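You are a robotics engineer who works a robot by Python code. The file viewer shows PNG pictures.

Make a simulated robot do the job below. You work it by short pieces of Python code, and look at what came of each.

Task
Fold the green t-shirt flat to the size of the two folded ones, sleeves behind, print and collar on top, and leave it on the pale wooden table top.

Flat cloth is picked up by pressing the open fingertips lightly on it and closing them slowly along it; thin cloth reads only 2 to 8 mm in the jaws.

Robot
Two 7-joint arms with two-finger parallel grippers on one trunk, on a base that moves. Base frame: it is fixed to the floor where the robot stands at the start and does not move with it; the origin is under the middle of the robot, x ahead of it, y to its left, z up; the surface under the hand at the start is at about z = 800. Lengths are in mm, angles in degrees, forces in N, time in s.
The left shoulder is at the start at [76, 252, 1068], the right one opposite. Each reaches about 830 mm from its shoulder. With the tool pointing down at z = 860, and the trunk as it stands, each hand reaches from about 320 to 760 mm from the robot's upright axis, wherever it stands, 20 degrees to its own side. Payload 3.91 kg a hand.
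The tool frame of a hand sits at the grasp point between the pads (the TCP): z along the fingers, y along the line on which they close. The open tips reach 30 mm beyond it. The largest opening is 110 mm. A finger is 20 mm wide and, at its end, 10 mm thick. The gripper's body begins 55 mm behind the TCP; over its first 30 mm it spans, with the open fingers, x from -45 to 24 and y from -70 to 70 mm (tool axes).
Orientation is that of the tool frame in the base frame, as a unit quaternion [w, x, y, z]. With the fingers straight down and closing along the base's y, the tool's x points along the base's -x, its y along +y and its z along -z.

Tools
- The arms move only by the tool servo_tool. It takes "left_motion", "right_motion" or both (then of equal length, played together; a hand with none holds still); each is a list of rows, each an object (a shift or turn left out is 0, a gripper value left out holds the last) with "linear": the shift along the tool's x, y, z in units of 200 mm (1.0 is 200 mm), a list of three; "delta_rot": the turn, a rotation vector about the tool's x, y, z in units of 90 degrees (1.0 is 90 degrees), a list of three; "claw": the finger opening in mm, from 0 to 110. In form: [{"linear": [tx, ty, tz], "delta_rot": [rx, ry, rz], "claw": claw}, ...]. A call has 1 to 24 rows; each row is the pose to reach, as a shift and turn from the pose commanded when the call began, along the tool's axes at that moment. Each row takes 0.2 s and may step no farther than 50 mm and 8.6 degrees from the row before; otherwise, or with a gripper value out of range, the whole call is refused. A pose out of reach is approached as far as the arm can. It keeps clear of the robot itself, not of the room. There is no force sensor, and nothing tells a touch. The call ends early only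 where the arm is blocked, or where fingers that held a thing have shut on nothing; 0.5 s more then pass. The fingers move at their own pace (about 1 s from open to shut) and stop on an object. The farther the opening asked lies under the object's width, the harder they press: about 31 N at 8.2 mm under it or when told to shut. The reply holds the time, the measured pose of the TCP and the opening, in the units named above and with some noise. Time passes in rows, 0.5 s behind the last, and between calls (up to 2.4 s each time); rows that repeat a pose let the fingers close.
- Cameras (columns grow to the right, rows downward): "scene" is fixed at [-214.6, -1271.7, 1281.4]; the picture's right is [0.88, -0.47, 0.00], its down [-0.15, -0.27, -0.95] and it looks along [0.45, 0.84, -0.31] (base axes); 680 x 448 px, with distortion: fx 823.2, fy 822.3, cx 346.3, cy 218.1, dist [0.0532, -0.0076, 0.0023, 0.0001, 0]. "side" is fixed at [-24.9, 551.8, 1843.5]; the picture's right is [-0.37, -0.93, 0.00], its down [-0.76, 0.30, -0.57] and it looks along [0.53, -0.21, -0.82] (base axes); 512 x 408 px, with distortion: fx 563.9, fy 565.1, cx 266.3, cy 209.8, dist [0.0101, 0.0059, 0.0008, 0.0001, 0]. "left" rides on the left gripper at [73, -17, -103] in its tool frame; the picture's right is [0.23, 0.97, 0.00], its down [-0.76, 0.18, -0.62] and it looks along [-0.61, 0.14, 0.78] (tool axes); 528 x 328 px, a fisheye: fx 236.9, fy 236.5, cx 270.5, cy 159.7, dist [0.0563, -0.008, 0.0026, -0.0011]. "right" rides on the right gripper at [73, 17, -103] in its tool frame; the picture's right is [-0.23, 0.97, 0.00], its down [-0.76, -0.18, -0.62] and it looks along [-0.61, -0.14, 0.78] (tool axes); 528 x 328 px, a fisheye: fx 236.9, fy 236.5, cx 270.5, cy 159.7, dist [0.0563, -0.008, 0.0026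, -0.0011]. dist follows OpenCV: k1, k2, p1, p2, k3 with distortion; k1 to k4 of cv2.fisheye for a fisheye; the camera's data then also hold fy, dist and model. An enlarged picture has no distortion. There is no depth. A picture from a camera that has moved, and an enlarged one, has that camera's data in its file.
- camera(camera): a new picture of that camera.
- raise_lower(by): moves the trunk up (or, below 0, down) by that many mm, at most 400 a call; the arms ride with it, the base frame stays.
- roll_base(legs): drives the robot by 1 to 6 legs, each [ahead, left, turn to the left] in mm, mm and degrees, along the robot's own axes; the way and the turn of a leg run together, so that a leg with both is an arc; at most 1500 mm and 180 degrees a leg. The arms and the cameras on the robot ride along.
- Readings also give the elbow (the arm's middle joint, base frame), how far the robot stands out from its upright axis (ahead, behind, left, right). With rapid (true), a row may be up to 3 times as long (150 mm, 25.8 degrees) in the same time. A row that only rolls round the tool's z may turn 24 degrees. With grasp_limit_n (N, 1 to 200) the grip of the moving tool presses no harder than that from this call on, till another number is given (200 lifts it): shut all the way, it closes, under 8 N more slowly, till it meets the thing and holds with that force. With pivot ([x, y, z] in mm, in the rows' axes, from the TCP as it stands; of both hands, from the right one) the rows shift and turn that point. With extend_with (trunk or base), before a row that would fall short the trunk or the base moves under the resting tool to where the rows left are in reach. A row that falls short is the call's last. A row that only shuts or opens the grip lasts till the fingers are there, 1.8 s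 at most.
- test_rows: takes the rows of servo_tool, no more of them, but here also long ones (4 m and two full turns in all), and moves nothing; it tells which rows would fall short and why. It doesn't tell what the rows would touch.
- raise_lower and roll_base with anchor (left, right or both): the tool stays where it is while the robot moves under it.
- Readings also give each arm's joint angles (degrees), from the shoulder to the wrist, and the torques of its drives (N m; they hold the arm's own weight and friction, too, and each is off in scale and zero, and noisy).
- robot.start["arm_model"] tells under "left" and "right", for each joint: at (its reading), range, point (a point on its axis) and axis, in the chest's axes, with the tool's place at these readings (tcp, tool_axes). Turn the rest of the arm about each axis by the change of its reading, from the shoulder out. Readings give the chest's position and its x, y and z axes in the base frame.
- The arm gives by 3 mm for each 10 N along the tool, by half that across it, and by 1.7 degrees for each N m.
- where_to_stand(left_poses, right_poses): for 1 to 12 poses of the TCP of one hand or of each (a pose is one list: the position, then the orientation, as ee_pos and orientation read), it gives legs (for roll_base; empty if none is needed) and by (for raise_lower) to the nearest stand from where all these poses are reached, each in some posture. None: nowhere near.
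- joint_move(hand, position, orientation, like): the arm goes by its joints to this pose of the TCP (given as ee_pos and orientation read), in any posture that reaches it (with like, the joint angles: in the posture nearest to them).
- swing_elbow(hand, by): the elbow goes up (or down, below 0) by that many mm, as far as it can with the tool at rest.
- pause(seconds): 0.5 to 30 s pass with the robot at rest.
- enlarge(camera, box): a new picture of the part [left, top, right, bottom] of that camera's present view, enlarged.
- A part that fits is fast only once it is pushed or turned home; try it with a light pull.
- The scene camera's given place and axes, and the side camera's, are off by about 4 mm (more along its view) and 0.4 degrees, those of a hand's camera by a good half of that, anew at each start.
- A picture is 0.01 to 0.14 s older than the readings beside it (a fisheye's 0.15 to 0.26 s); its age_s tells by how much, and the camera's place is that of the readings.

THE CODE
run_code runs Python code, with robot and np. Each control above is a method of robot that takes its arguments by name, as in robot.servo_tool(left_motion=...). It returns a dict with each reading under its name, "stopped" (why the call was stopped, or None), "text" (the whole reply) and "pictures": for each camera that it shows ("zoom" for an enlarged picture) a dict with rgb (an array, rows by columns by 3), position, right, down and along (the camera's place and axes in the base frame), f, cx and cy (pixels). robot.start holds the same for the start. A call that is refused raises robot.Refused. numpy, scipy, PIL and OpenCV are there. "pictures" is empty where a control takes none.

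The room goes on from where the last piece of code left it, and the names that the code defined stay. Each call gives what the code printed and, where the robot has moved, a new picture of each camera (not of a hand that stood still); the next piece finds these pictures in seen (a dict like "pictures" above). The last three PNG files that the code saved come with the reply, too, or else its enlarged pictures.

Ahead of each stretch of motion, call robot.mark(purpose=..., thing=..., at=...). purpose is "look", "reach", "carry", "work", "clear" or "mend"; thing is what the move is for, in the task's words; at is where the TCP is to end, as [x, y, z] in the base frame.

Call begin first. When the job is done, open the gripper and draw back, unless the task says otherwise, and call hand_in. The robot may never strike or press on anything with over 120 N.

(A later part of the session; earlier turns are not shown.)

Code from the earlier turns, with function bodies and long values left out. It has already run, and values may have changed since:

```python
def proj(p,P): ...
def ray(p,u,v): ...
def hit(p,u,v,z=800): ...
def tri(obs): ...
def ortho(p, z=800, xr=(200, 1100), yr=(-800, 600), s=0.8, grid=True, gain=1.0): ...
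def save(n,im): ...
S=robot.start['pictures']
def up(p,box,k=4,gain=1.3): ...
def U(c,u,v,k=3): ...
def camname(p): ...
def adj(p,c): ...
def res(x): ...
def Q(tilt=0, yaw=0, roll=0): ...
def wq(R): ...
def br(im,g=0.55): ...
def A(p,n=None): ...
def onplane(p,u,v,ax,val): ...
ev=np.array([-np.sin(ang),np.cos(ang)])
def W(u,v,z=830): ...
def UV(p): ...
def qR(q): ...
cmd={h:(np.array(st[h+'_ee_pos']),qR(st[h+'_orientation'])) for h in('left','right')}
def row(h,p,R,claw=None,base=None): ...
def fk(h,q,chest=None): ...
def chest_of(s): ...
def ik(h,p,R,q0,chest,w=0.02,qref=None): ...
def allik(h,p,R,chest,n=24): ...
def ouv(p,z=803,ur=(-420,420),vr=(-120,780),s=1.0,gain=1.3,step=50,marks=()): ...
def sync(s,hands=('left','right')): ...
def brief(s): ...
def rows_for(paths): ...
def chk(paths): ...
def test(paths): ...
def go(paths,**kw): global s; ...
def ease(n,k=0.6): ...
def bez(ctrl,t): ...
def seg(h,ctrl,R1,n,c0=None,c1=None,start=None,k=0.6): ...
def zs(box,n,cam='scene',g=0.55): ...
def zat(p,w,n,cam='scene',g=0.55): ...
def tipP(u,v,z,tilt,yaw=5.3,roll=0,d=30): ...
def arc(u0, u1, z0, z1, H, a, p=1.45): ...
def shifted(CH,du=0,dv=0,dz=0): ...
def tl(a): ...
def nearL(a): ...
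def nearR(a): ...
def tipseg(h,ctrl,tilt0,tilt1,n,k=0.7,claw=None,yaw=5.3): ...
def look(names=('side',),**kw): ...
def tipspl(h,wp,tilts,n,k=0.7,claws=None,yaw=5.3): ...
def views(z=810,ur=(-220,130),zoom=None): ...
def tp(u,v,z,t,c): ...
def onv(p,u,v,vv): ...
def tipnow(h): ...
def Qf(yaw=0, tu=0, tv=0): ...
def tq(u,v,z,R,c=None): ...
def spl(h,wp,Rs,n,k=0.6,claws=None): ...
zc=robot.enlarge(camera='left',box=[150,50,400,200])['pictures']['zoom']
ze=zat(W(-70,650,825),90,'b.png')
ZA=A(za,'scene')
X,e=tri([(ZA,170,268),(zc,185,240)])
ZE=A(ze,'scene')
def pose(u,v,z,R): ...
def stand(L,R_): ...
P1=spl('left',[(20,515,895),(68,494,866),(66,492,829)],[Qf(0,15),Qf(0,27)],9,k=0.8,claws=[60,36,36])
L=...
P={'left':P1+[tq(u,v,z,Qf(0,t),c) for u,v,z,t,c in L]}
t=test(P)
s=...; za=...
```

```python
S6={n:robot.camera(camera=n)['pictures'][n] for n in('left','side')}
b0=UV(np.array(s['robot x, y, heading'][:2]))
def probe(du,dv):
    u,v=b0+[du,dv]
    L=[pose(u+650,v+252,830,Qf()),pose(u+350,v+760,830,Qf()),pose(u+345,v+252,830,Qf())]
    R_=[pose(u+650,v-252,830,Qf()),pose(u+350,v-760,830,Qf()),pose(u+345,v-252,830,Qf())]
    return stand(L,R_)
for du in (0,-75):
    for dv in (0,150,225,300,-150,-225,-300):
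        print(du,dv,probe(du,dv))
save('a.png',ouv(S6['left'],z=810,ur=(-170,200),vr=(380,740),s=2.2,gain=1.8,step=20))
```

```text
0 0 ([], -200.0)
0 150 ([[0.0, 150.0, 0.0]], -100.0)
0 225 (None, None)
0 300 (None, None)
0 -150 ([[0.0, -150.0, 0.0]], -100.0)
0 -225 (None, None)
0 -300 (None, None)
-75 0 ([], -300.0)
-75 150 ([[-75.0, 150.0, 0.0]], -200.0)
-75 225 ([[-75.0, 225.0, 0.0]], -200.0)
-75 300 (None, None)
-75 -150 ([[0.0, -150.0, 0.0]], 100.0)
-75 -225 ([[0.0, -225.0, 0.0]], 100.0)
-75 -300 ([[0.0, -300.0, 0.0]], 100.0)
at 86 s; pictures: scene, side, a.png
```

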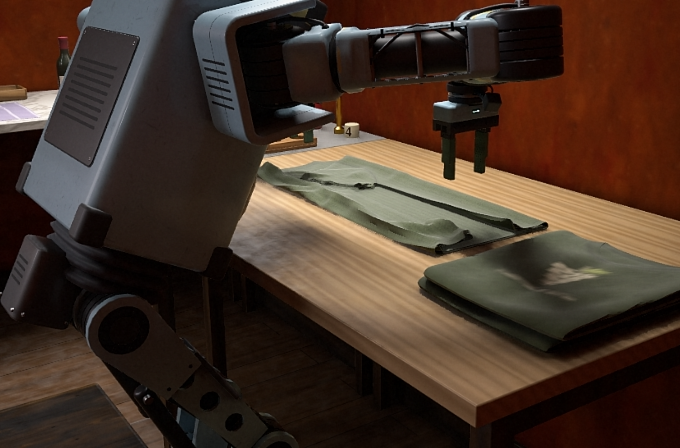

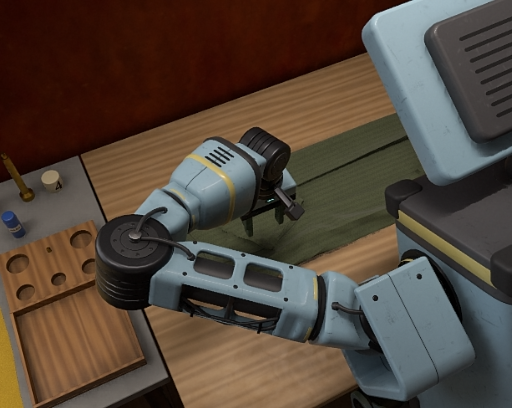

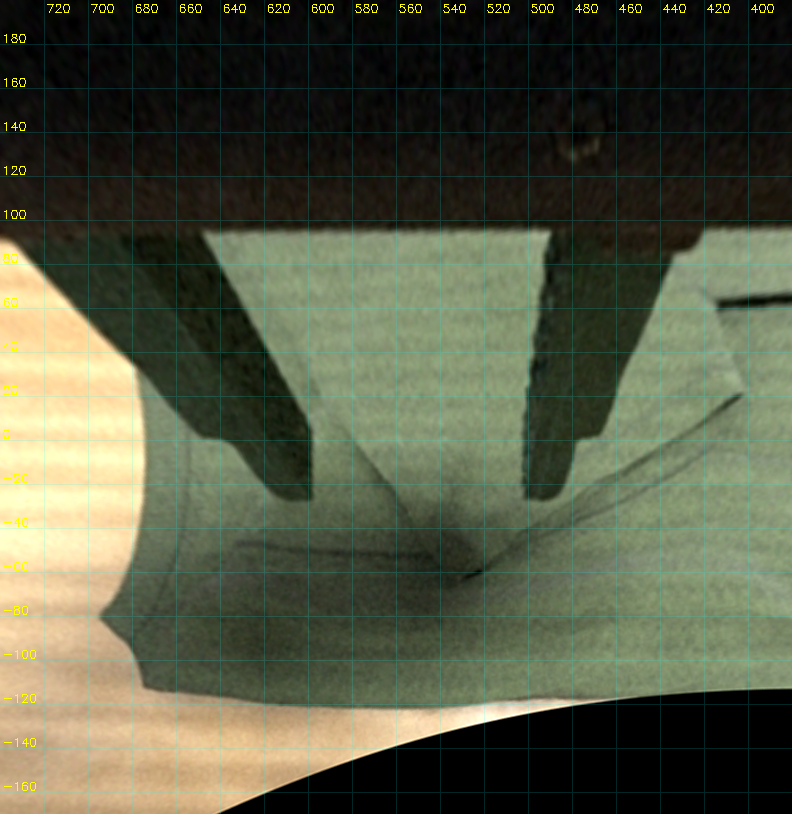

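```python
def rel(B,u,v,z,R): return tq(u-B[0]+b0[0],v-B[1]+b0[1],z,R)
def tst(L,R_):
    t=robot.test_rows(**rows_for({'left':L,'right':R_}));return t['text']
B0=(-470,470)
for tr in (0,15):
  for vb in (430,450,470,490):
    B=(-470,vb)
    print(tr,vb,tst([rel(B,115,640,900,Qf()),rel(B,115,640,803,Qf())],[rel(B,-80,650,900,Qf(0,tr)),rel(B,-80,650,803,Qf(0,tr))])[:230])
for tl_,tr in ((0,0),(15,15),(25,25),(25,10)):
  for vb in (60,110,160,210):
    B=(-460,vb)
    print('end',tl_,tr,vb,tst([rel(B,115,130,930,Qf(0,tl_)),rel(B,115,20,835,Qf(0,tl_)),rel(B,115,-30,825,Qf(0,tl_))],[rel(B,-80,140,930,Qf(0,tr)),rel(B,-80,30,835,Qf(0,tr)),rel(B,-80,-20,825,Qf(0,tr))])[:200])
```

```text
0 430 right hand would fall short: row 1, 2 (row 1: the arm would meet the robot's body; short by 57.0 mm and 11.0 degrees; no clear posture reaches the last pose from here; it does with the base 71.0 mm ahead and 71.0 to the left; it d
0 450 right hand would fall short: row 1, 2 (row 1: the arm would meet the robot's body; short by 38.0 mm and 8.0 degrees; no clear posture reaches the last pose from here; it does with the base 71.0 mm ahead and 71.0 to the left; it do
0 470 right hand would fall short: row 1 (row 1: the arm would meet the robot's body; short by 17.0 mm and 4.0 degrees; no clear posture reaches the last pose from here; it does with the base 71.0 mm ahead and 71.0 to the left; it does 
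0 490 every row is in reach
15 430 right hand would fall short: row 1, 2 (row 1: the arm would meet the robot's body; short by 51.0 mm and 10.0 degrees; no clear posture reaches the last pose from here; it does with the base 71.0 mm ahead and 71.0 to the left; it d
15 450 right hand would fall short: row 1, 2 (row 1: the arm would meet the robot's body; short by 19.0 mm and 4.0 degrees; no clear posture reaches the last pose from here; it does with the base 71.0 mm ahead and 71.0 to the left; it do
15 470 right hand would fall short: row 1 (row 1: the arm would meet the robot's body; short by 17.0 mm and 4.0 degrees; the last pose is in reach with the trunk moved by -50.0 mm; with extend_with the robot looks for a place from which 
15 490 every row is in reach
end 0 0 60 every row is in reach
end 0 0 110 left hand would fall short: row 3 (row 3: the arm would meet the robot's body; short by 51.0 mm and 0.0 degrees; no clear posture reaches the last pose from here; it does with the base 71.0 mm ahead a
end 0 0 160 left hand would fall short: row 2, 3 (row 2: the arm would meet the robot's body; short by 64.0 mm and 0.0 degrees; no clear posture reaches the last pose from here; it does with the base 71.0 mm ahea
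end 0 0 210 left hand would fall short: row 2, 3 (row 2: the arm would meet the robot's body; short by 133.0 mm and 0.0 degrees; no clear posture reaches the last pose from here; it does with the base 141.0 mm ah
end 15 15 60 every row is in reach
end 15 15 110 every row is in reach
end 15 15 160 left hand would fall short: row 3 (row 3: the arm would meet the robot's body; short by 51.0 mm and 0.0 degrees; no clear posture reaches the last pose from here; it does with the base 0.0 mm ahead an
end 15 15 210 left hand would fall short: row 2, 3 (row 2: the arm would meet the robot's body; short by 85.0 mm and 0.0 degrees; no clear posture reaches the last pose from here; it does with the base 0.0 mm ahead
end 25 25 60 every row is in reach
end 25 25 110 every row is in reach
end 25 25 160 left hand would fall short: row 3 (row 3: the arm would meet the robot's body; short by 34.0 mm and 0.0 degrees; no clear posture reaches the last pose from here; it does with the base 0.0 mm ahead an
end 25 25 210 left hand would fall short: row 2, 3 (row 2: the arm would meet the robot's body; short by 44.0 mm and 0.0 degrees; no clear posture reaches the last pose from here; it does with the base 0.0 mm ahead
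end 25 10 60 every row is in reach
end 25 10 110 every row is in reach
end 25 10 160 left hand would fall short: row 3 (row 3: the arm would meet the robot's body; short by 34.0 mm and 0.0 degrees; no clear posture reaches the last pose from here; it does with the base 0.0 mm ahead an
end 25 10 210 left hand would fall short: row 2, 3 (row 2: the arm would meet the robot's body; short by 44.0 mm and 0.0 degrees; no clear posture reaches the last pose from here; it does with the base 0.0 mm ahead
at 86 s; pictures: scene, side
```

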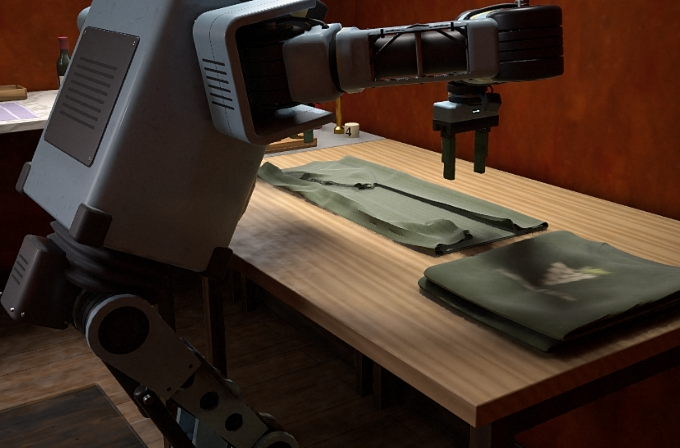

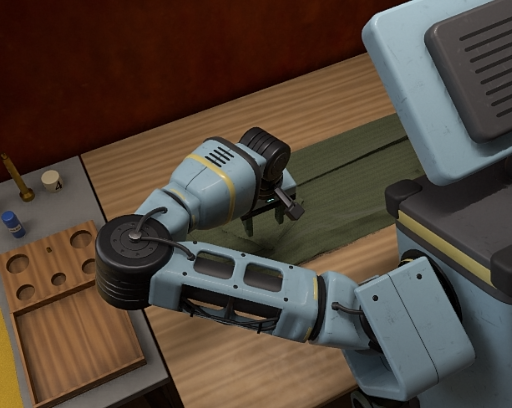

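```python
B0=(-503,492);B1=(-503,70)
print(tst([rel(B0,130,633,860,Qf(0,14)),rel(B0,130,633,803,Qf(0,14)),rel(B0,130,535,905,Qf(0,14)),rel(B1,130,86,838,Qf(0,14,15)),rel(B1,130,-20,825,Qf(0,14,10))],
          [rel(B0,-97,649,860,Qf()),rel(B0,-97,649,803,Qf()),rel(B0,-97,550,905,Qf()),rel(B1,-97,70,838,Qf(0,0,15)),rel(B1,-97,-20,825,Qf(0,0,10))]))
hd=np.radians(s['robot x, y, heading'][2]);d=W(*B0)[:2]-np.array(s['robot x, y, heading'][:2])
leg=[float(d@[np.cos(hd),np.sin(hd)]),float(d@[-np.sin(hd),np.cos(hd)]),0];print(leg)
robot.mark(purpose='reach',thing='shoulder corners of the green t-shirt',at=W(-97,649,835).tolist())
s=robot.roll_base(legs=[leg]);sync(s);brief(s);print(UV(np.array(s['robot x, y, heading'][:2])))
```

```text
left hand would fall short: row 5 (row 5: the arm would meet the robot's body; short by 55.0 mm and 3.0 degrees; no clear posture reaches the last pose from here; it does with the base 100.0 mm ahead and 0.0 to the left; it does with the tool turned by [3.0, -29.0, -5.0] degrees about the base axes; with extend_with the robot looks for a place from which the rows are in reach)
[-48.62250778846307, 211.76935095329986, 0]
t 89.0 stopped None base [106.8, 246.2, 5.3] chest [150.0, 249.2, 1145.3]
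left [478.4 538.7 932.2] uv [-106.3  749.2] err [0. 0. 0.] rot [0. 0. 0.] open 55.6 q [ 139.   57. -118.  128.   94.  -75.   66.] tq [12.58, -3.04, 8.36, -1.07, -0.1, -0.05, 0.06]
right [569.4  64.9 941.5] uv [-59.5 269. ] err [0. 0. 0.] rot [0. 0. 0.] open 59.8 q [ 127.   51. -103.  118.   92.  -82.  -23.] tq [19.86, -0.86, 11.84, -0.51, -0.03, -0.13, -0.05]
[-503.37786285  492.30204874]
at 89 s; pictures: scene, right, left, side
```

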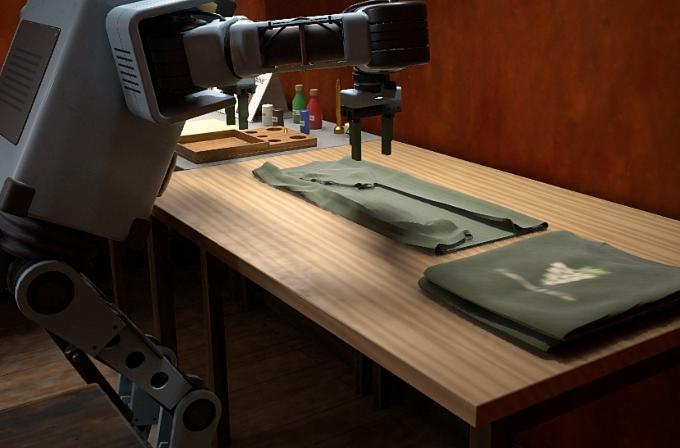

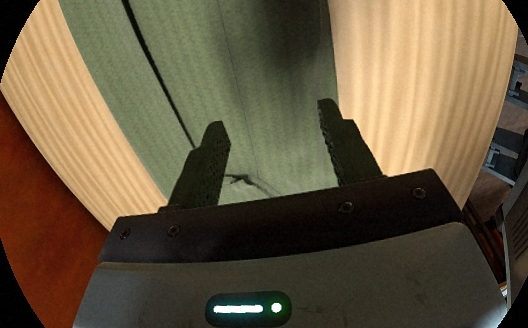

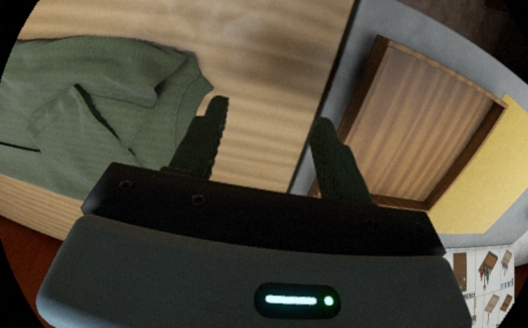

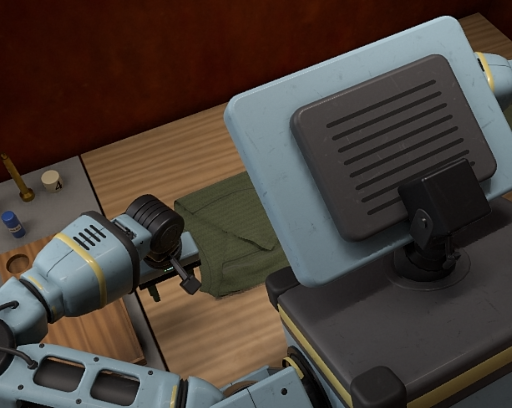

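```python
b0=UV(np.array(s['robot x, y, heading'][:2]))
zb=zat(W(10,620,815),170,'b.png',cam='side',g=0.7)
save('a.png',np.hstack([ouv(A(zb,'side'),z=811,ur=(-170,200),vr=(520,740),s=2.2,gain=1.9,step=20),ouv(seen['left'],z=811,ur=(-170,200),vr=(520,740),s=2.2,gain=1.9,step=20)]))
ze=zat(W(0,640,820),150,'c.png')
```

```text
at 89 s; pictures: b.png, a.png, c.png
```

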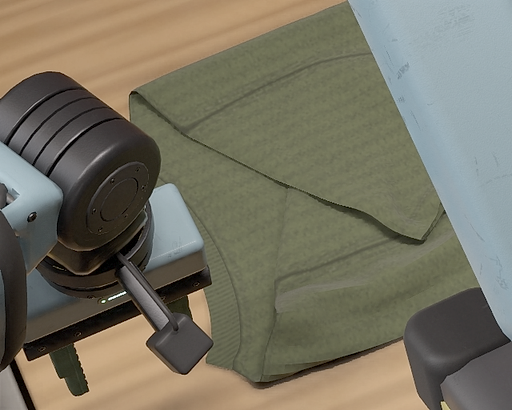

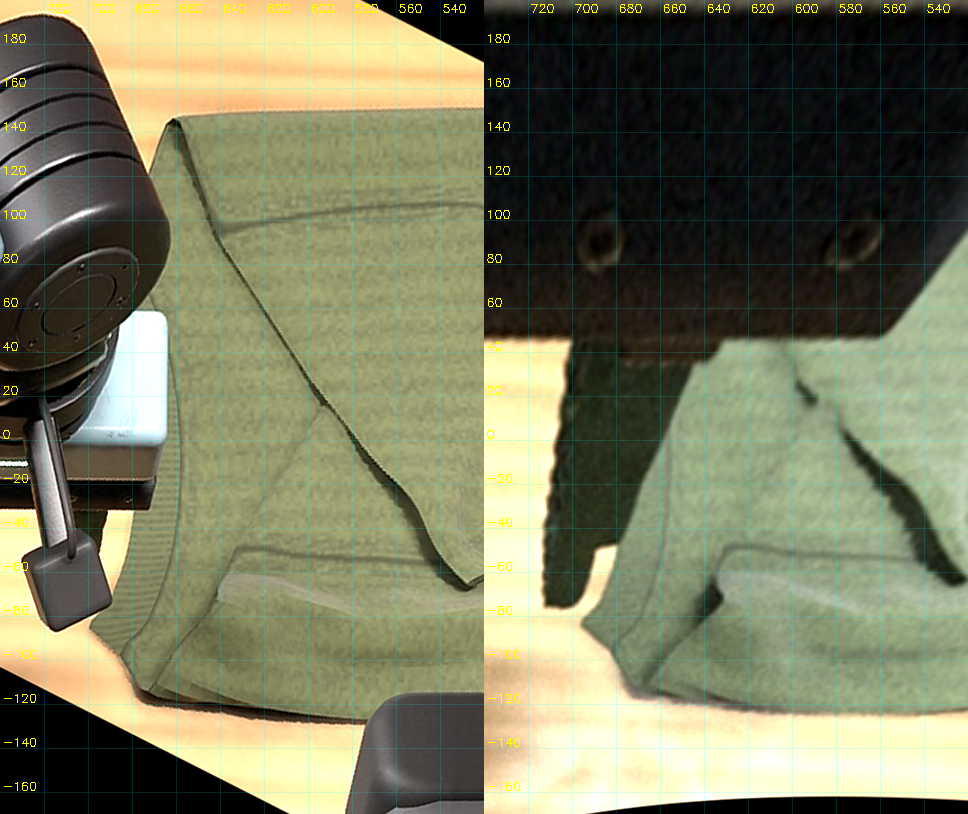

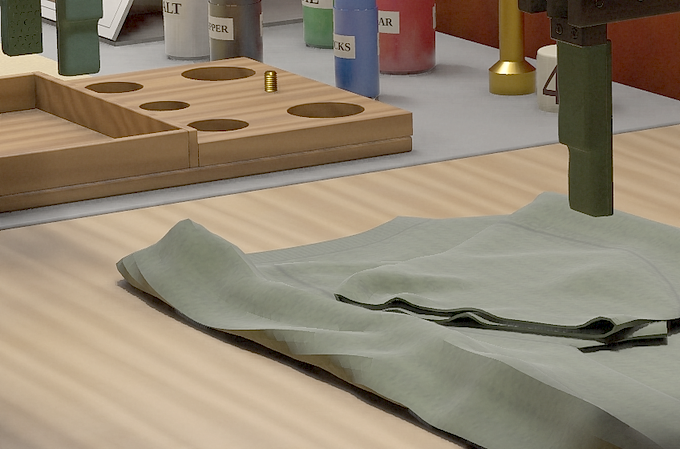

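```python
RL=Qf(0,16,-4);RR=Qf(0,0,-4)
P={'left':spl('left',[(40,690,895),(131,639,840)],[RL],15,k=0.45,claws=[38,38]),
   'right':spl('right',[(-85,490,895),(-97,651,848)],[RR],15,k=0.45,claws=[38,38])}
t=test(P)
print(tst(P['left'][-1:]+[tq(131,639,806,RL)],P['right'][-1:]+[tq(-97,651,803,RR)]))
if 'short' not in t['text']:
    robot.mark(purpose='reach',thing='shoulder corners of the green t-shirt',at=P['right'][-1][0].tolist())
    s=go(P)
    p={n:robot.camera(camera=n)['pictures'][n] for n in('left','right')}
    save('a.png',np.hstack([ouv(p['left'],z=808,ur=(20,220),vr=(540,740),s=2.5,gain=2.2,step=20),ouv(p['right'],z=808,ur=(-190,10),vr=(540,740),s=2.5,gain=2,step=20)]))
    zat(W(10,645,825),150,'b.png')
```

```text
left 15 max step 23.4 1.4
right 15 max step 34.3 7.3
every row is in reach
every row is in reach
t 93.2 stopped None base [106.7, 246.5, 5.3] chest [149.5, 250.2, 1146.1]
left [715.6 452.6 868.9] uv [121.9 641.6] err [-0.9  0.5  0.1] rot [-0.   0.1  0.3] open 37.4 q [ 121.   26. -113.   80.   86.  -58.   58.] tq [19.4, -0.91, 8.96, -1.73, -0.18, 0.12, 0.0]
right [496.  445.  877.9] uv [-97.5 654.3] err [-0.6  1.2 -0. ] rot [-0.2 -0.2  0.2] open 37.8 q [107. -16. -92.  72.  81. -92.  88.] tq [22.02, -1.99, 11.23, 1.13, -0.12, -0.13, -0.05]
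at 93 s; pictures: scene, right, left, side, a.png, b.png
```

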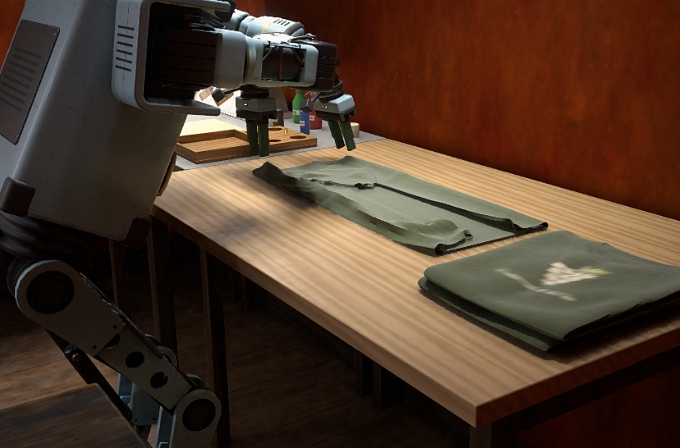

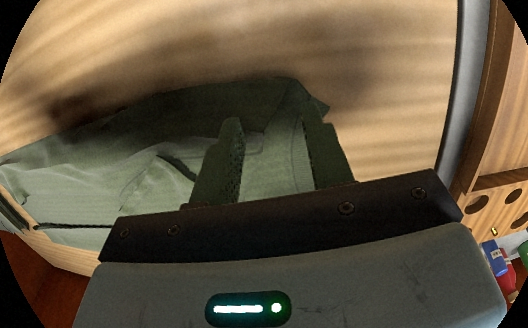

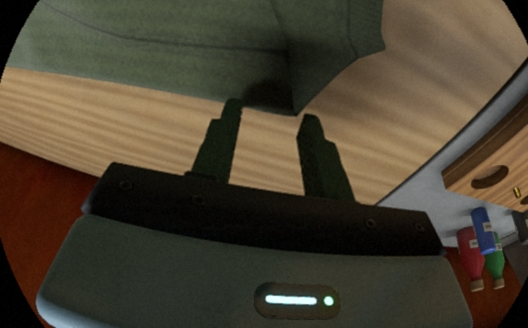

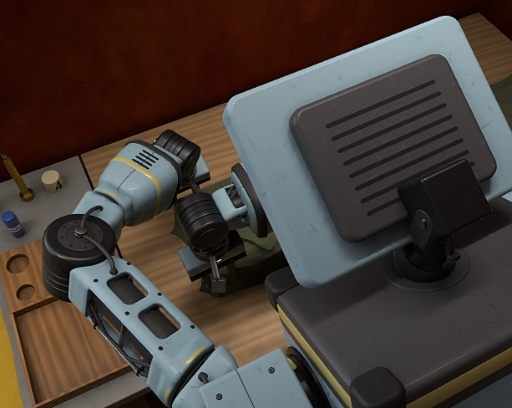

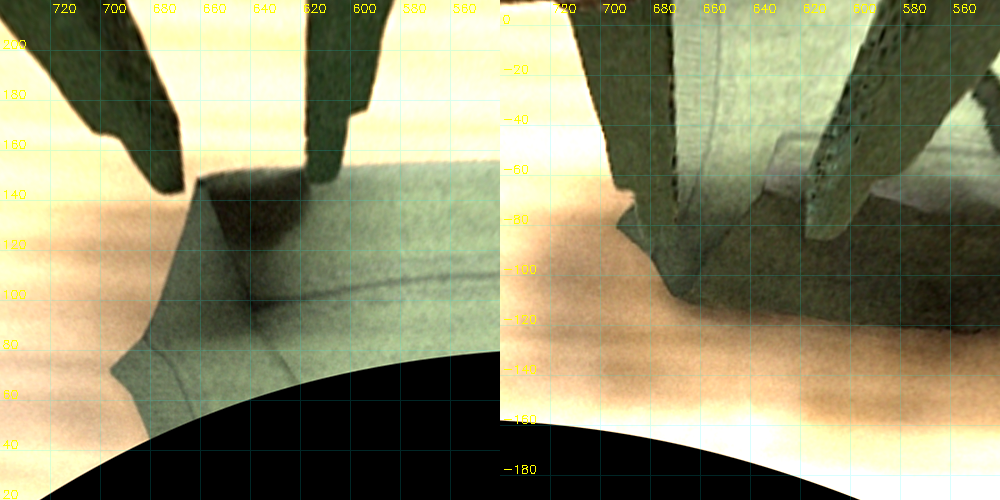

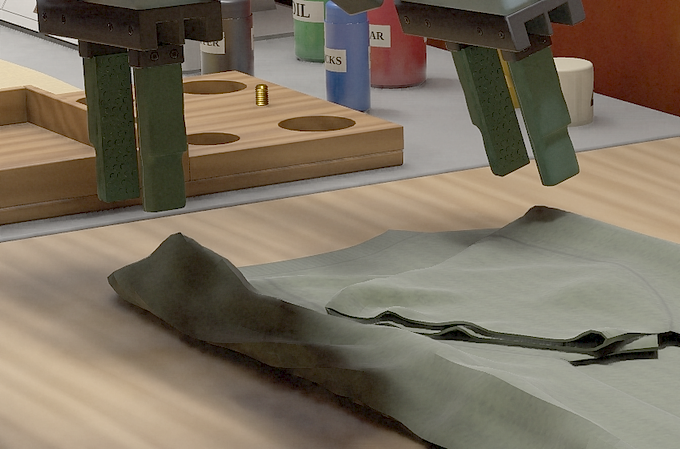

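```python
P={'left':spl('left',[(133,639,805.5)],[RL],6,k=1),'right':spl('right',[(-94,648,800.5)],[RR],6,k=1)}
robot.mark(purpose='reach',thing='shoulder corners of the green t-shirt',at=P['right'][-1][0].tolist())
s=go(P);zat(W(-94,648,820),80,'b.png');zat(W(130,640,820),80,'c.png');
```

```text
t 94.5 stopped None base [106.7, 246.6, 5.3] chest [148.8, 250.3, 1145.6]
left [717.8 453.  837.5] uv [124.1 641.8] err [-0.7  0.7  3.2] rot [-0.  -0.1  0.3] open 37.4 q [ 119.   24. -115.   78.   85.  -55.   58.] tq [16.27, -0.92, 6.71, -1.13, -0.22, 0.24, 0.03]
right [499.4 442.3 831.9] uv [-94.3 651.3] err [-0.5  1.2  1.5] rot [-0.2 -0.2  0.2] open 37.8 q [104. -16. -96.  69.  79. -88.  87.] tq [19.19, -4.45, 9.27, 0.97, 0.03, 0.04, -0.09]
at 95 s; pictures: scene, right, left, side, b.png, c.png
```

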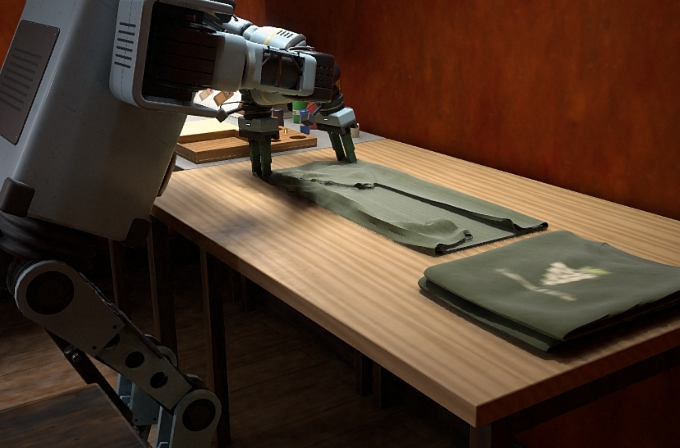

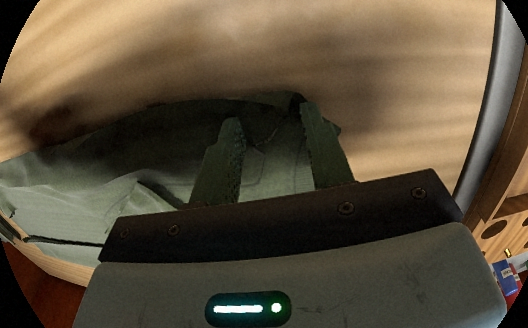

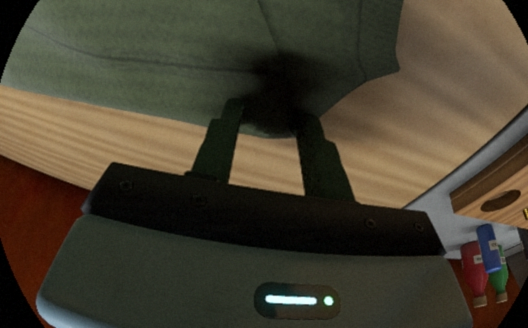

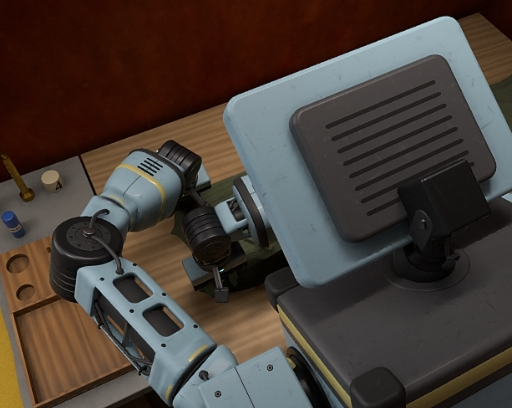

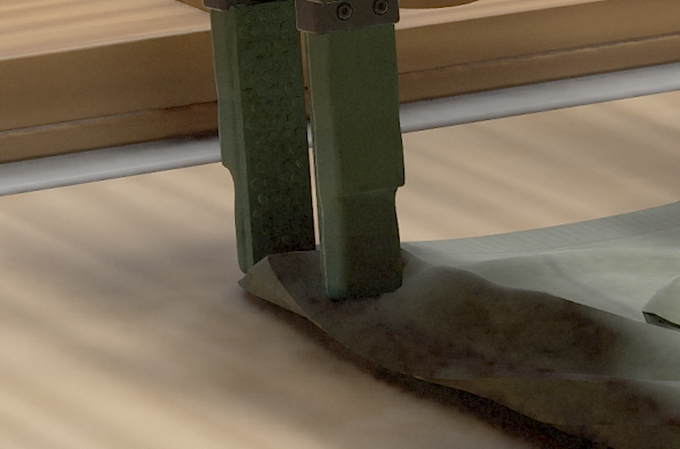

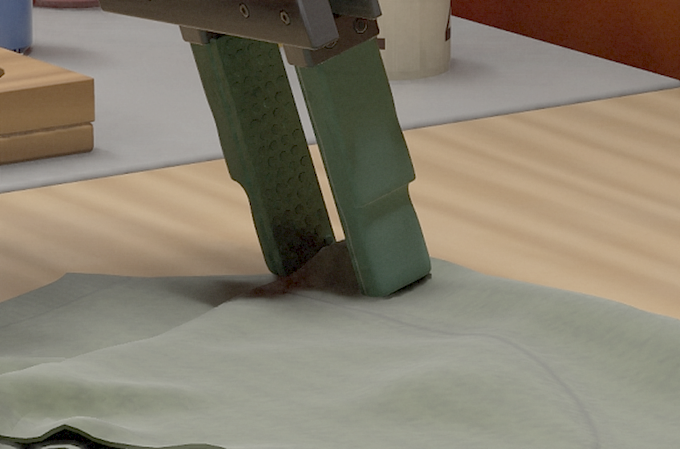

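```python
cl=[34,30,26,22,18,14,10,5,0,0,0]
P={'left':[tq(133,639-(38-max(c,8))/2,805.3,RL,c) for c in cl],'right':[tq(-94,648-(38-max(c,8))/2,799.6,RR,c) for c in cl]}
robot.mark(purpose='work',thing='pinch the shoulder corners of the green t-shirt',at=P['right'][-1][0].tolist())
s=go(P);zat(W(-94,638,820),80,'b.png');zat(W(130,630,820),80,'c.png');
```

```text
t 102.2 stopped None base [106.7, 246.5, 5.3] chest [148.7, 250.3, 1145.4]
left [719.5 437.3 838.2] uv [124.4 626. ] err [-0.4 -0.1  4.1] rot [ 0.  -0.2 -0.2] open 5.9 q [ 118.   22. -114.   77.   85.  -55.   59.] tq [15.91, -0.58, 6.08, -0.87, -0.09, 0.0, -0.02]
right [500.2 428.4 832.3] uv [-94.8 637.4] err [-1.   2.2  2.8] rot [-0.1 -0.4 -0.1] open 6.6 q [104. -13. -96.  73.  78. -88.  88.] tq [18.54, -2.47, 7.95, 0.97, 0.08, -0.43, -0.06]
at 102 s; pictures: scene, right, left, side, b.png, c.png
```

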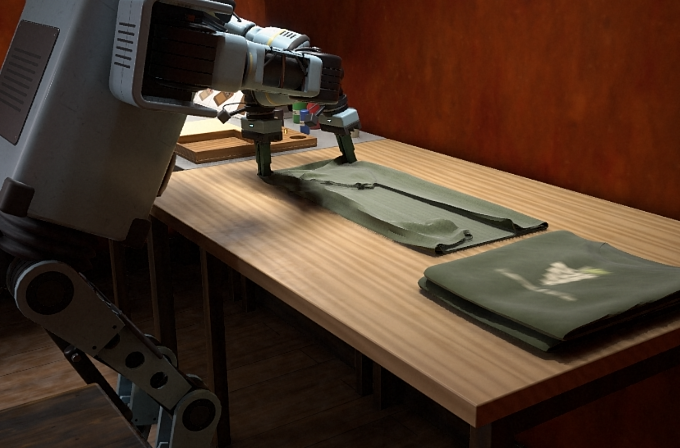

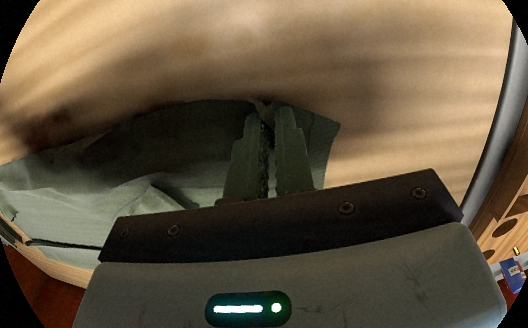

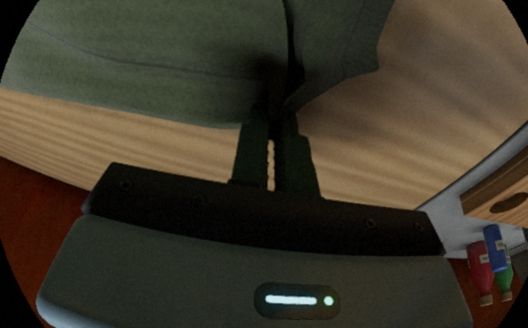

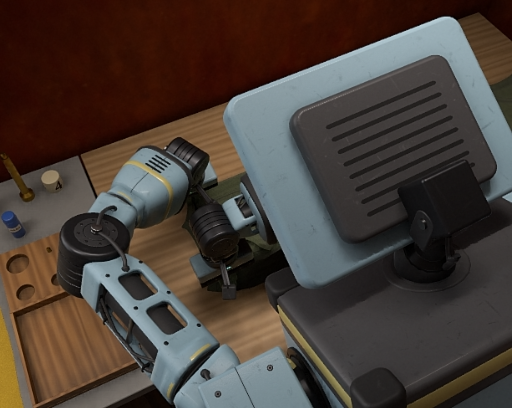

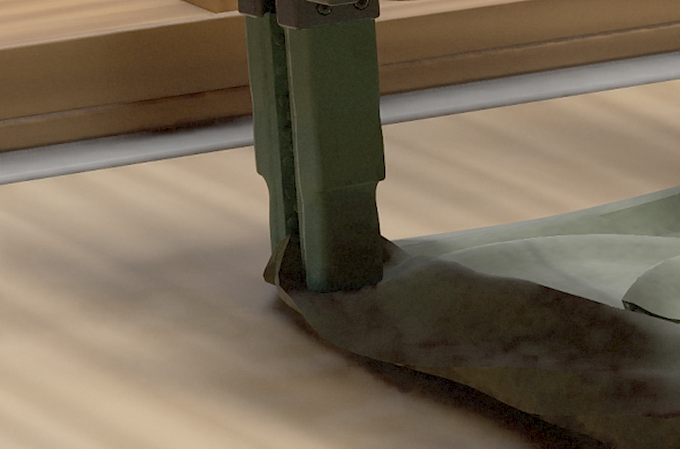

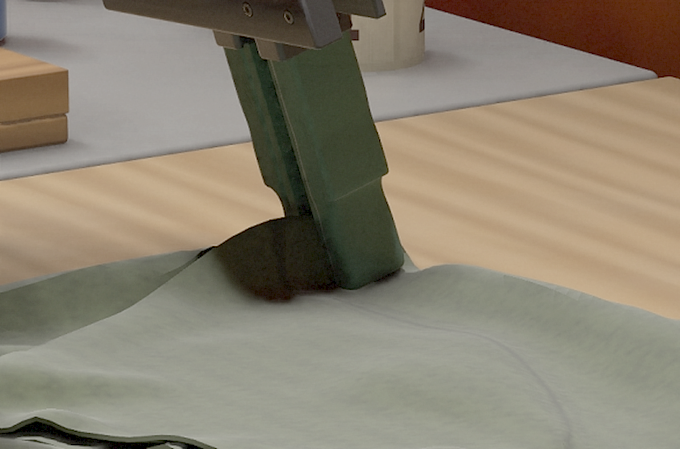

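```python
for vb in (50,70):
  for tl_ in (16,24,30):
    B1=(-503,vb)
    print(vb,tl_,tst([rel(B1,133,135,910,Qf(0,16,20)),rel(B1,133,75,840,Qf(0,tl_,20)),rel(B1,133,20,830,Qf(0,tl_,8)),rel(B1,133,-25,828,Qf(0,tl_,0))],
          [rel(B1,-94,145,908,Qf(0,0,20)),rel(B1,-94,66,838,Qf(0,0,20)),rel(B1,-94,10,828,Qf(0,0,8)),rel(B1,-94,-30,826,Qf(0,0,0))])[:140])
P={'left':spl('left',[(133,610,850),(133,588,893),(133,564,915)],[Qf(0,16,3),Qf(0,16,18)],11,k=0.8),
   'right':spl('right',[(-94,619,846),(-94,596,889),(-94,571,911)],[Qf(0,0,3),Qf(0,0,18)],11,k=0.8)}
t=test(P)
if 'short' not in t['text']:
    robot.mark(purpose='work',thing='fold the collar half of the green t-shirt onto the hem half',at=P['right'][-1][0].tolist())
    s=go(P);zat(W(10,520,860),220,'b.png')
```

```text
50 16 every row is in reach
50 24 every row is in reach
50 30 every row is in reach
70 16 every row is in reach
70 24 every row is in reach
70 30 every row is in reach
left 11 max step 19.5 3.7
right 11 max step 19.7 3.7
every row is in reach
t 104.9 stopped None base [106.7, 246.5, 5.3] chest [149.9, 250.5, 1145.5]
left [725.9 367.5 942.5] uv [124.3 555.9] err [-0.5  0.8  0.1] rot [ 0.   0.  -0.2] open 5.6 q [ 129.    3. -115.   66.   89.  -80.   60.] tq [20.62, 1.68, 7.5, -2.81, -0.51, -0.15, 0.06]
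right [507.8 354.1 940. ] uv [-94.1 562.7] err [-0.2  1.   0.5] rot [-0.3  0.1 -0.2] open 3.5 q [106.  12. -82. 105.  81. -80.  92.] tq [22.82, -0.91, 12.8, 1.51, 0.09, 0.23, -0.1]
at 105 s; pictures: scene, right, left, side, b.png
```

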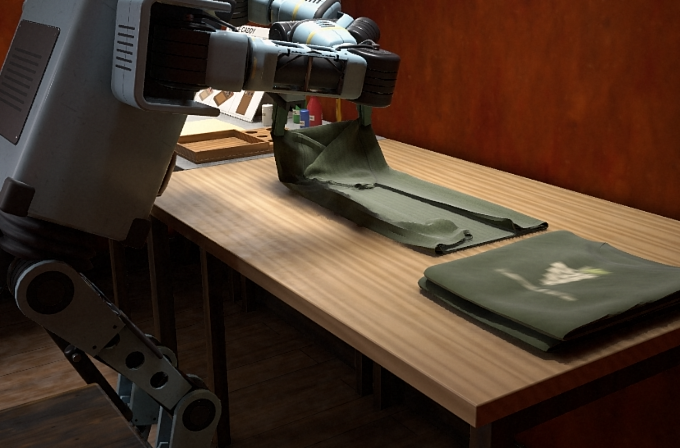

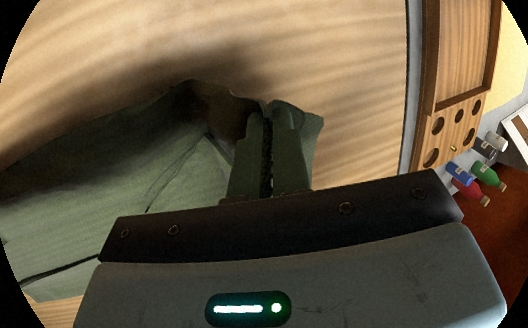

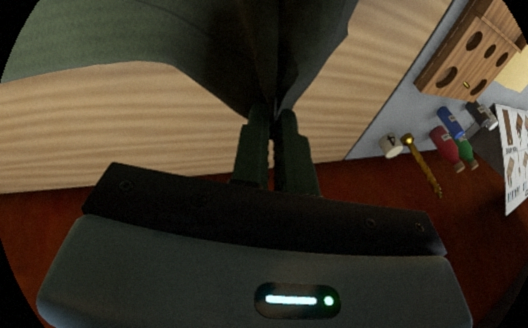

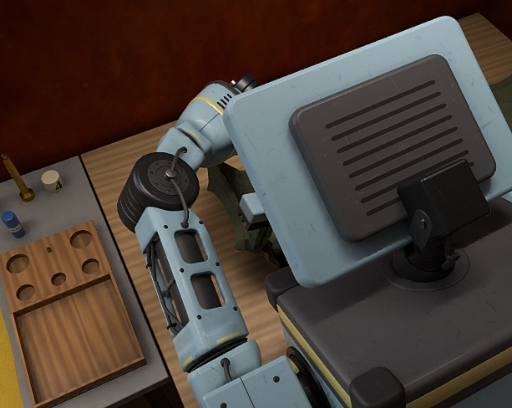

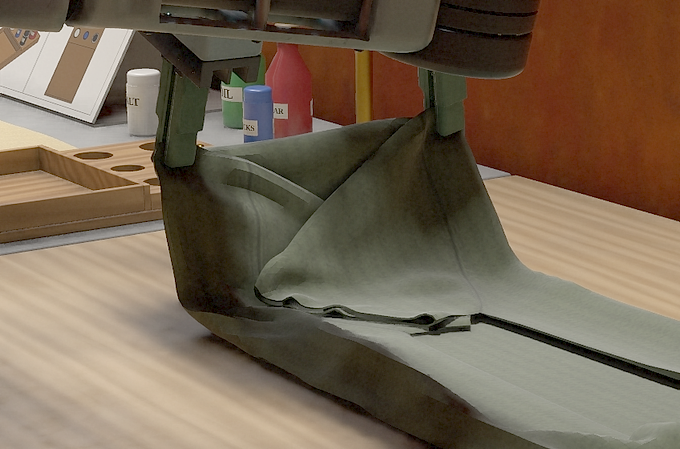

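```python
zat(W(-94,570,885),75,'a.png',g=0.45)
z=robot.enlarge(camera='right',box=[170,40,370,200])['pictures']['zoom'];save('b.png',br(z['rgb'],0.45))
z=robot.enlarge(camera='left',box=[150,0,400,160])['pictures']['zoom'];save('c.png',br(z['rgb'],0.4))
```

```text
at 105 s; pictures: a.png, b.png, c.png
```

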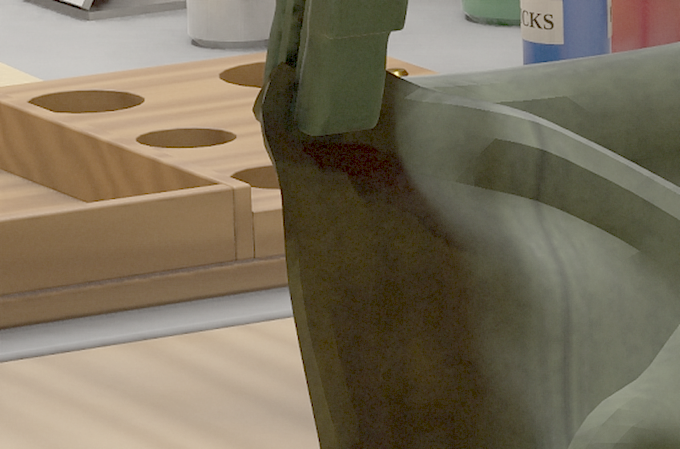

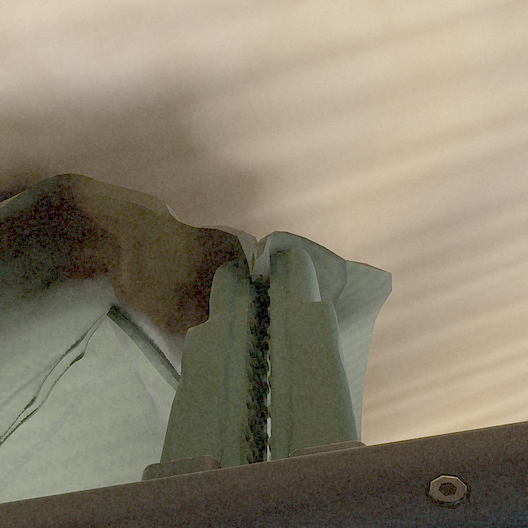

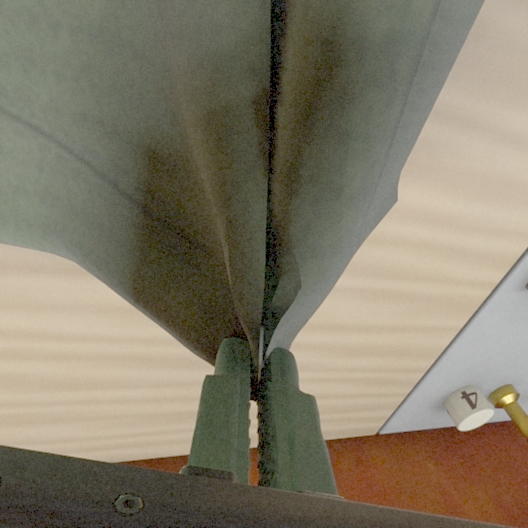

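```python
robot.mark(purpose='work',thing='fold the collar half of the green t-shirt onto the hem half',at=(cmd['right'][0]-np.r_[415*ev,0]).tolist())
s=robot.roll_base(legs=[[0,-415,0]]);sync(s);brief(s);b0=UV(np.array(s['robot x, y, heading'][:2]));print(b0,tipnow('left'),tipnow('right'))
views(z=815,ur=(-170,220),zoom=(W(10,170,850),260))
```

```text
t 112.8 stopped stopped in leg 1: the robot was blocked (the scanner: something stands in the base's way); the commanded pose is now the measured one base [140.0, -113.5, 5.4] chest [183.6, -106.6, 1145.8]
left [759.9   9.2 942.7] uv [125. 196.] err [0. 0. 0.] rot [0. 0. 0.] open 5.6 q [ 129.    3. -115.   66.   89.  -80.   60.] tq [20.59, 1.11, 7.38, -2.74, -0.6, -0.05, 0.03]
right [542.2  -3.8 939.6] uv [-92.9 203.2] err [0. 0. 0.] rot [0. 0. 0.] open 3.5 q [106.  13. -82. 106.  81. -80.  92.] tq [22.36, -1.61, 12.88, 1.35, 0.0, 0.34, -0.02]
[-503.54550317  131.0731713 ] [133.31254916 204.88288776 915.26980223] [-92.8346551  212.40252101 911.06174992]
at 115 s; pictures: scene, right, left, side, a.png, b.png, c.png
```

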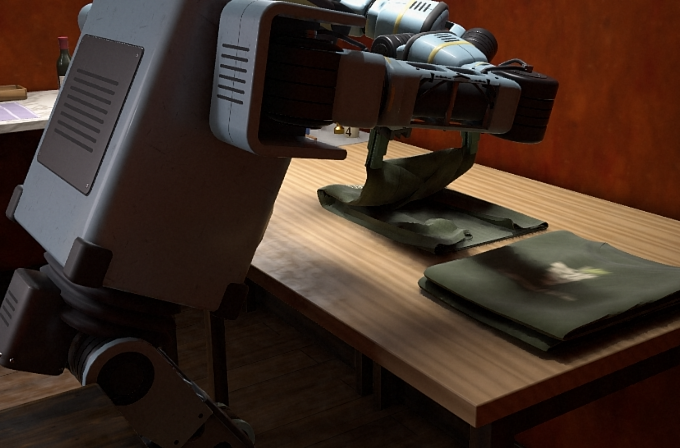

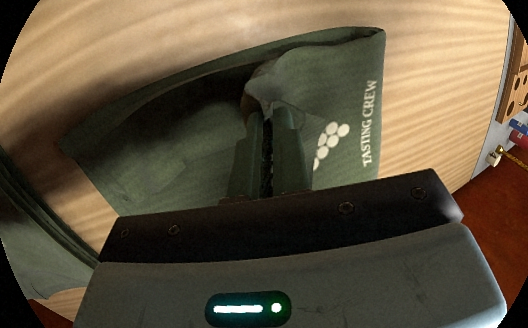

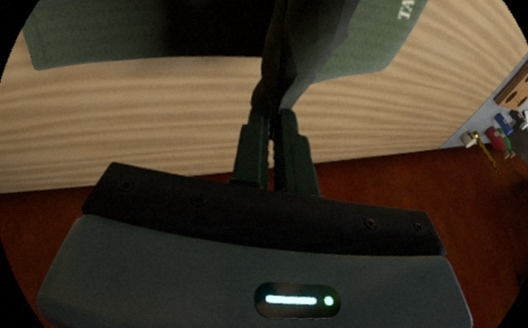

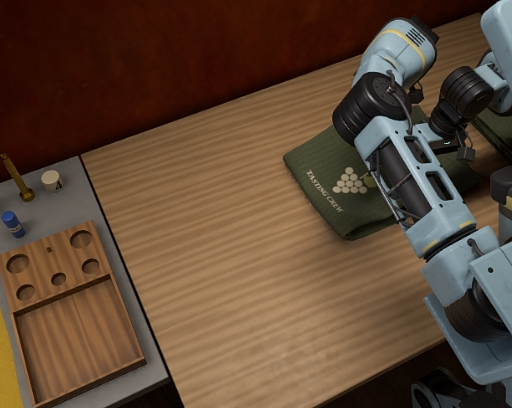

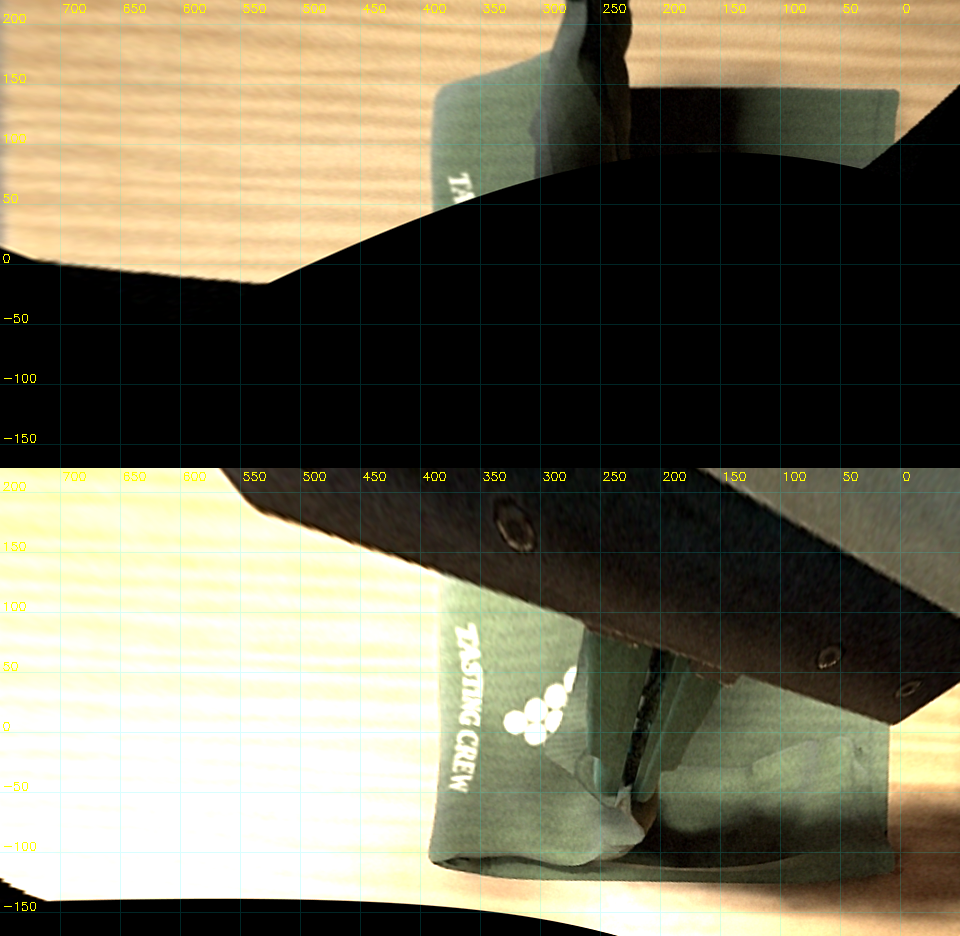

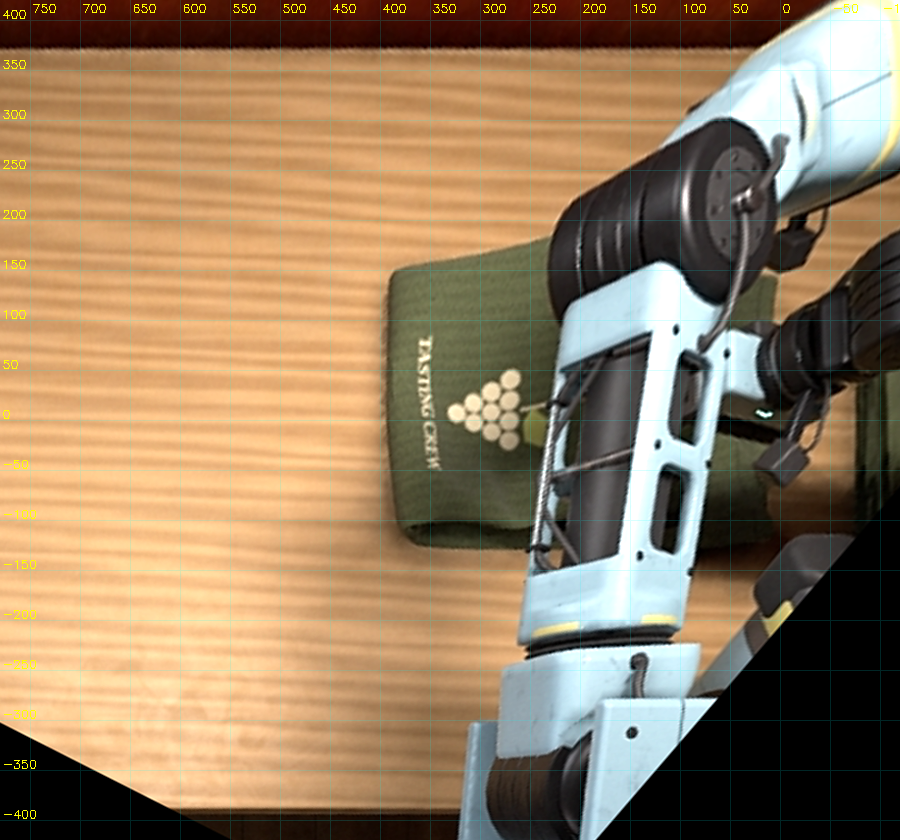

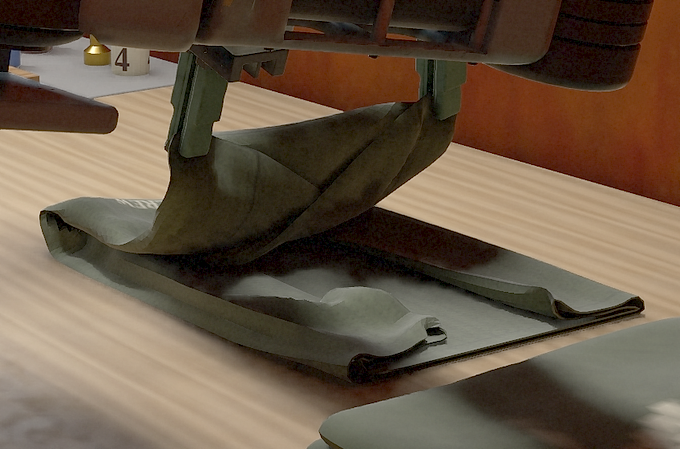

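```python
print('corner of the dark table, before/now diff',np.abs(S['scene']['rgb'][395:445,0:90].astype(int)-seen['scene']['rgb'][395:445,0:90]).mean())
P={'left':spl('left',[(133,140,888),(134,84,843)],[Qf(0,24,15)],12,k=0.7),
   'right':spl('right',[(-95,140,885),(-97,76,841)],[Qf(0,0,20)],12,k=0.7)}
t=test(P)
for tl_,tv_,vv in((24,0,10),(30,0,-10),(30,-10,-20),(35,0,-25),(30,-15,-30)):
    print(tl_,tv_,vv,tst([P['left'][-1],tq(134,vv,828,Qf(0,tl_,tv_))],[P['right'][-1],tq(-97,-20,828,Qf())])[:130])
if 'short' not in t['text']:
    robot.mark(purpose='work',thing='fold the collar half of the green t-shirt onto the hem half',at=P['right'][-1][0].tolist())
    s=go(P);views(z=820,ur=(-170,220),zoom=(W(10,130,830),240))
```

```text
corner of the dark table, before/now diff 9.921703703703704
left 12 max step 15.7 1.0
right 12 max step 17.3 0.2
every row is in reach
24 0 10 left hand would fall short: row 2 (row 2: the arm would meet the robot's body; short by 10.0 mm and 2.0 degrees; the last pose is 
30 0 -10 left hand would fall short: row 2 (row 2: the arm would meet the robot's body; short by 28.0 mm and 5.0 degrees; no clear posture 
30 -10 -20 every row is in reach
35 0 -25 left hand would fall short: row 2 (row 2: the arm would meet the robot's body; short by 43.0 mm and 8.0 degrees; no clear posture 
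30 -15 -30 every row is in reach
t 117.4 stopped None base [140.0, -113.5, 5.4] chest [183.6, -106.6, 1145.7]
left [ 767.8 -109.8  869.6] uv [121.9  76.8] err [ 0.1 -0.1  0.1] rot [-0.1  0.1 -0.1] open 5.6 q [ 118.  -16. -118.   48.   81.  -73.   66.] tq [19.33, -0.49, 6.47, -3.02, -0.66, -0.02, -0.04]
right [ 551.  -141.   868.9] uv [-96.8  65.7] err [ 0.2  0.  -0.3] rot [-0.1  0.1  0.1] open 3.5 q [ 97.  38. -84. 119.  77. -72.  80.] tq [20.8, 0.0, 11.16, 2.0, 0.11, 0.04, 0.04]
at 118 s; pictures: scene, right, left, side, a.png, b.png, c.png
```

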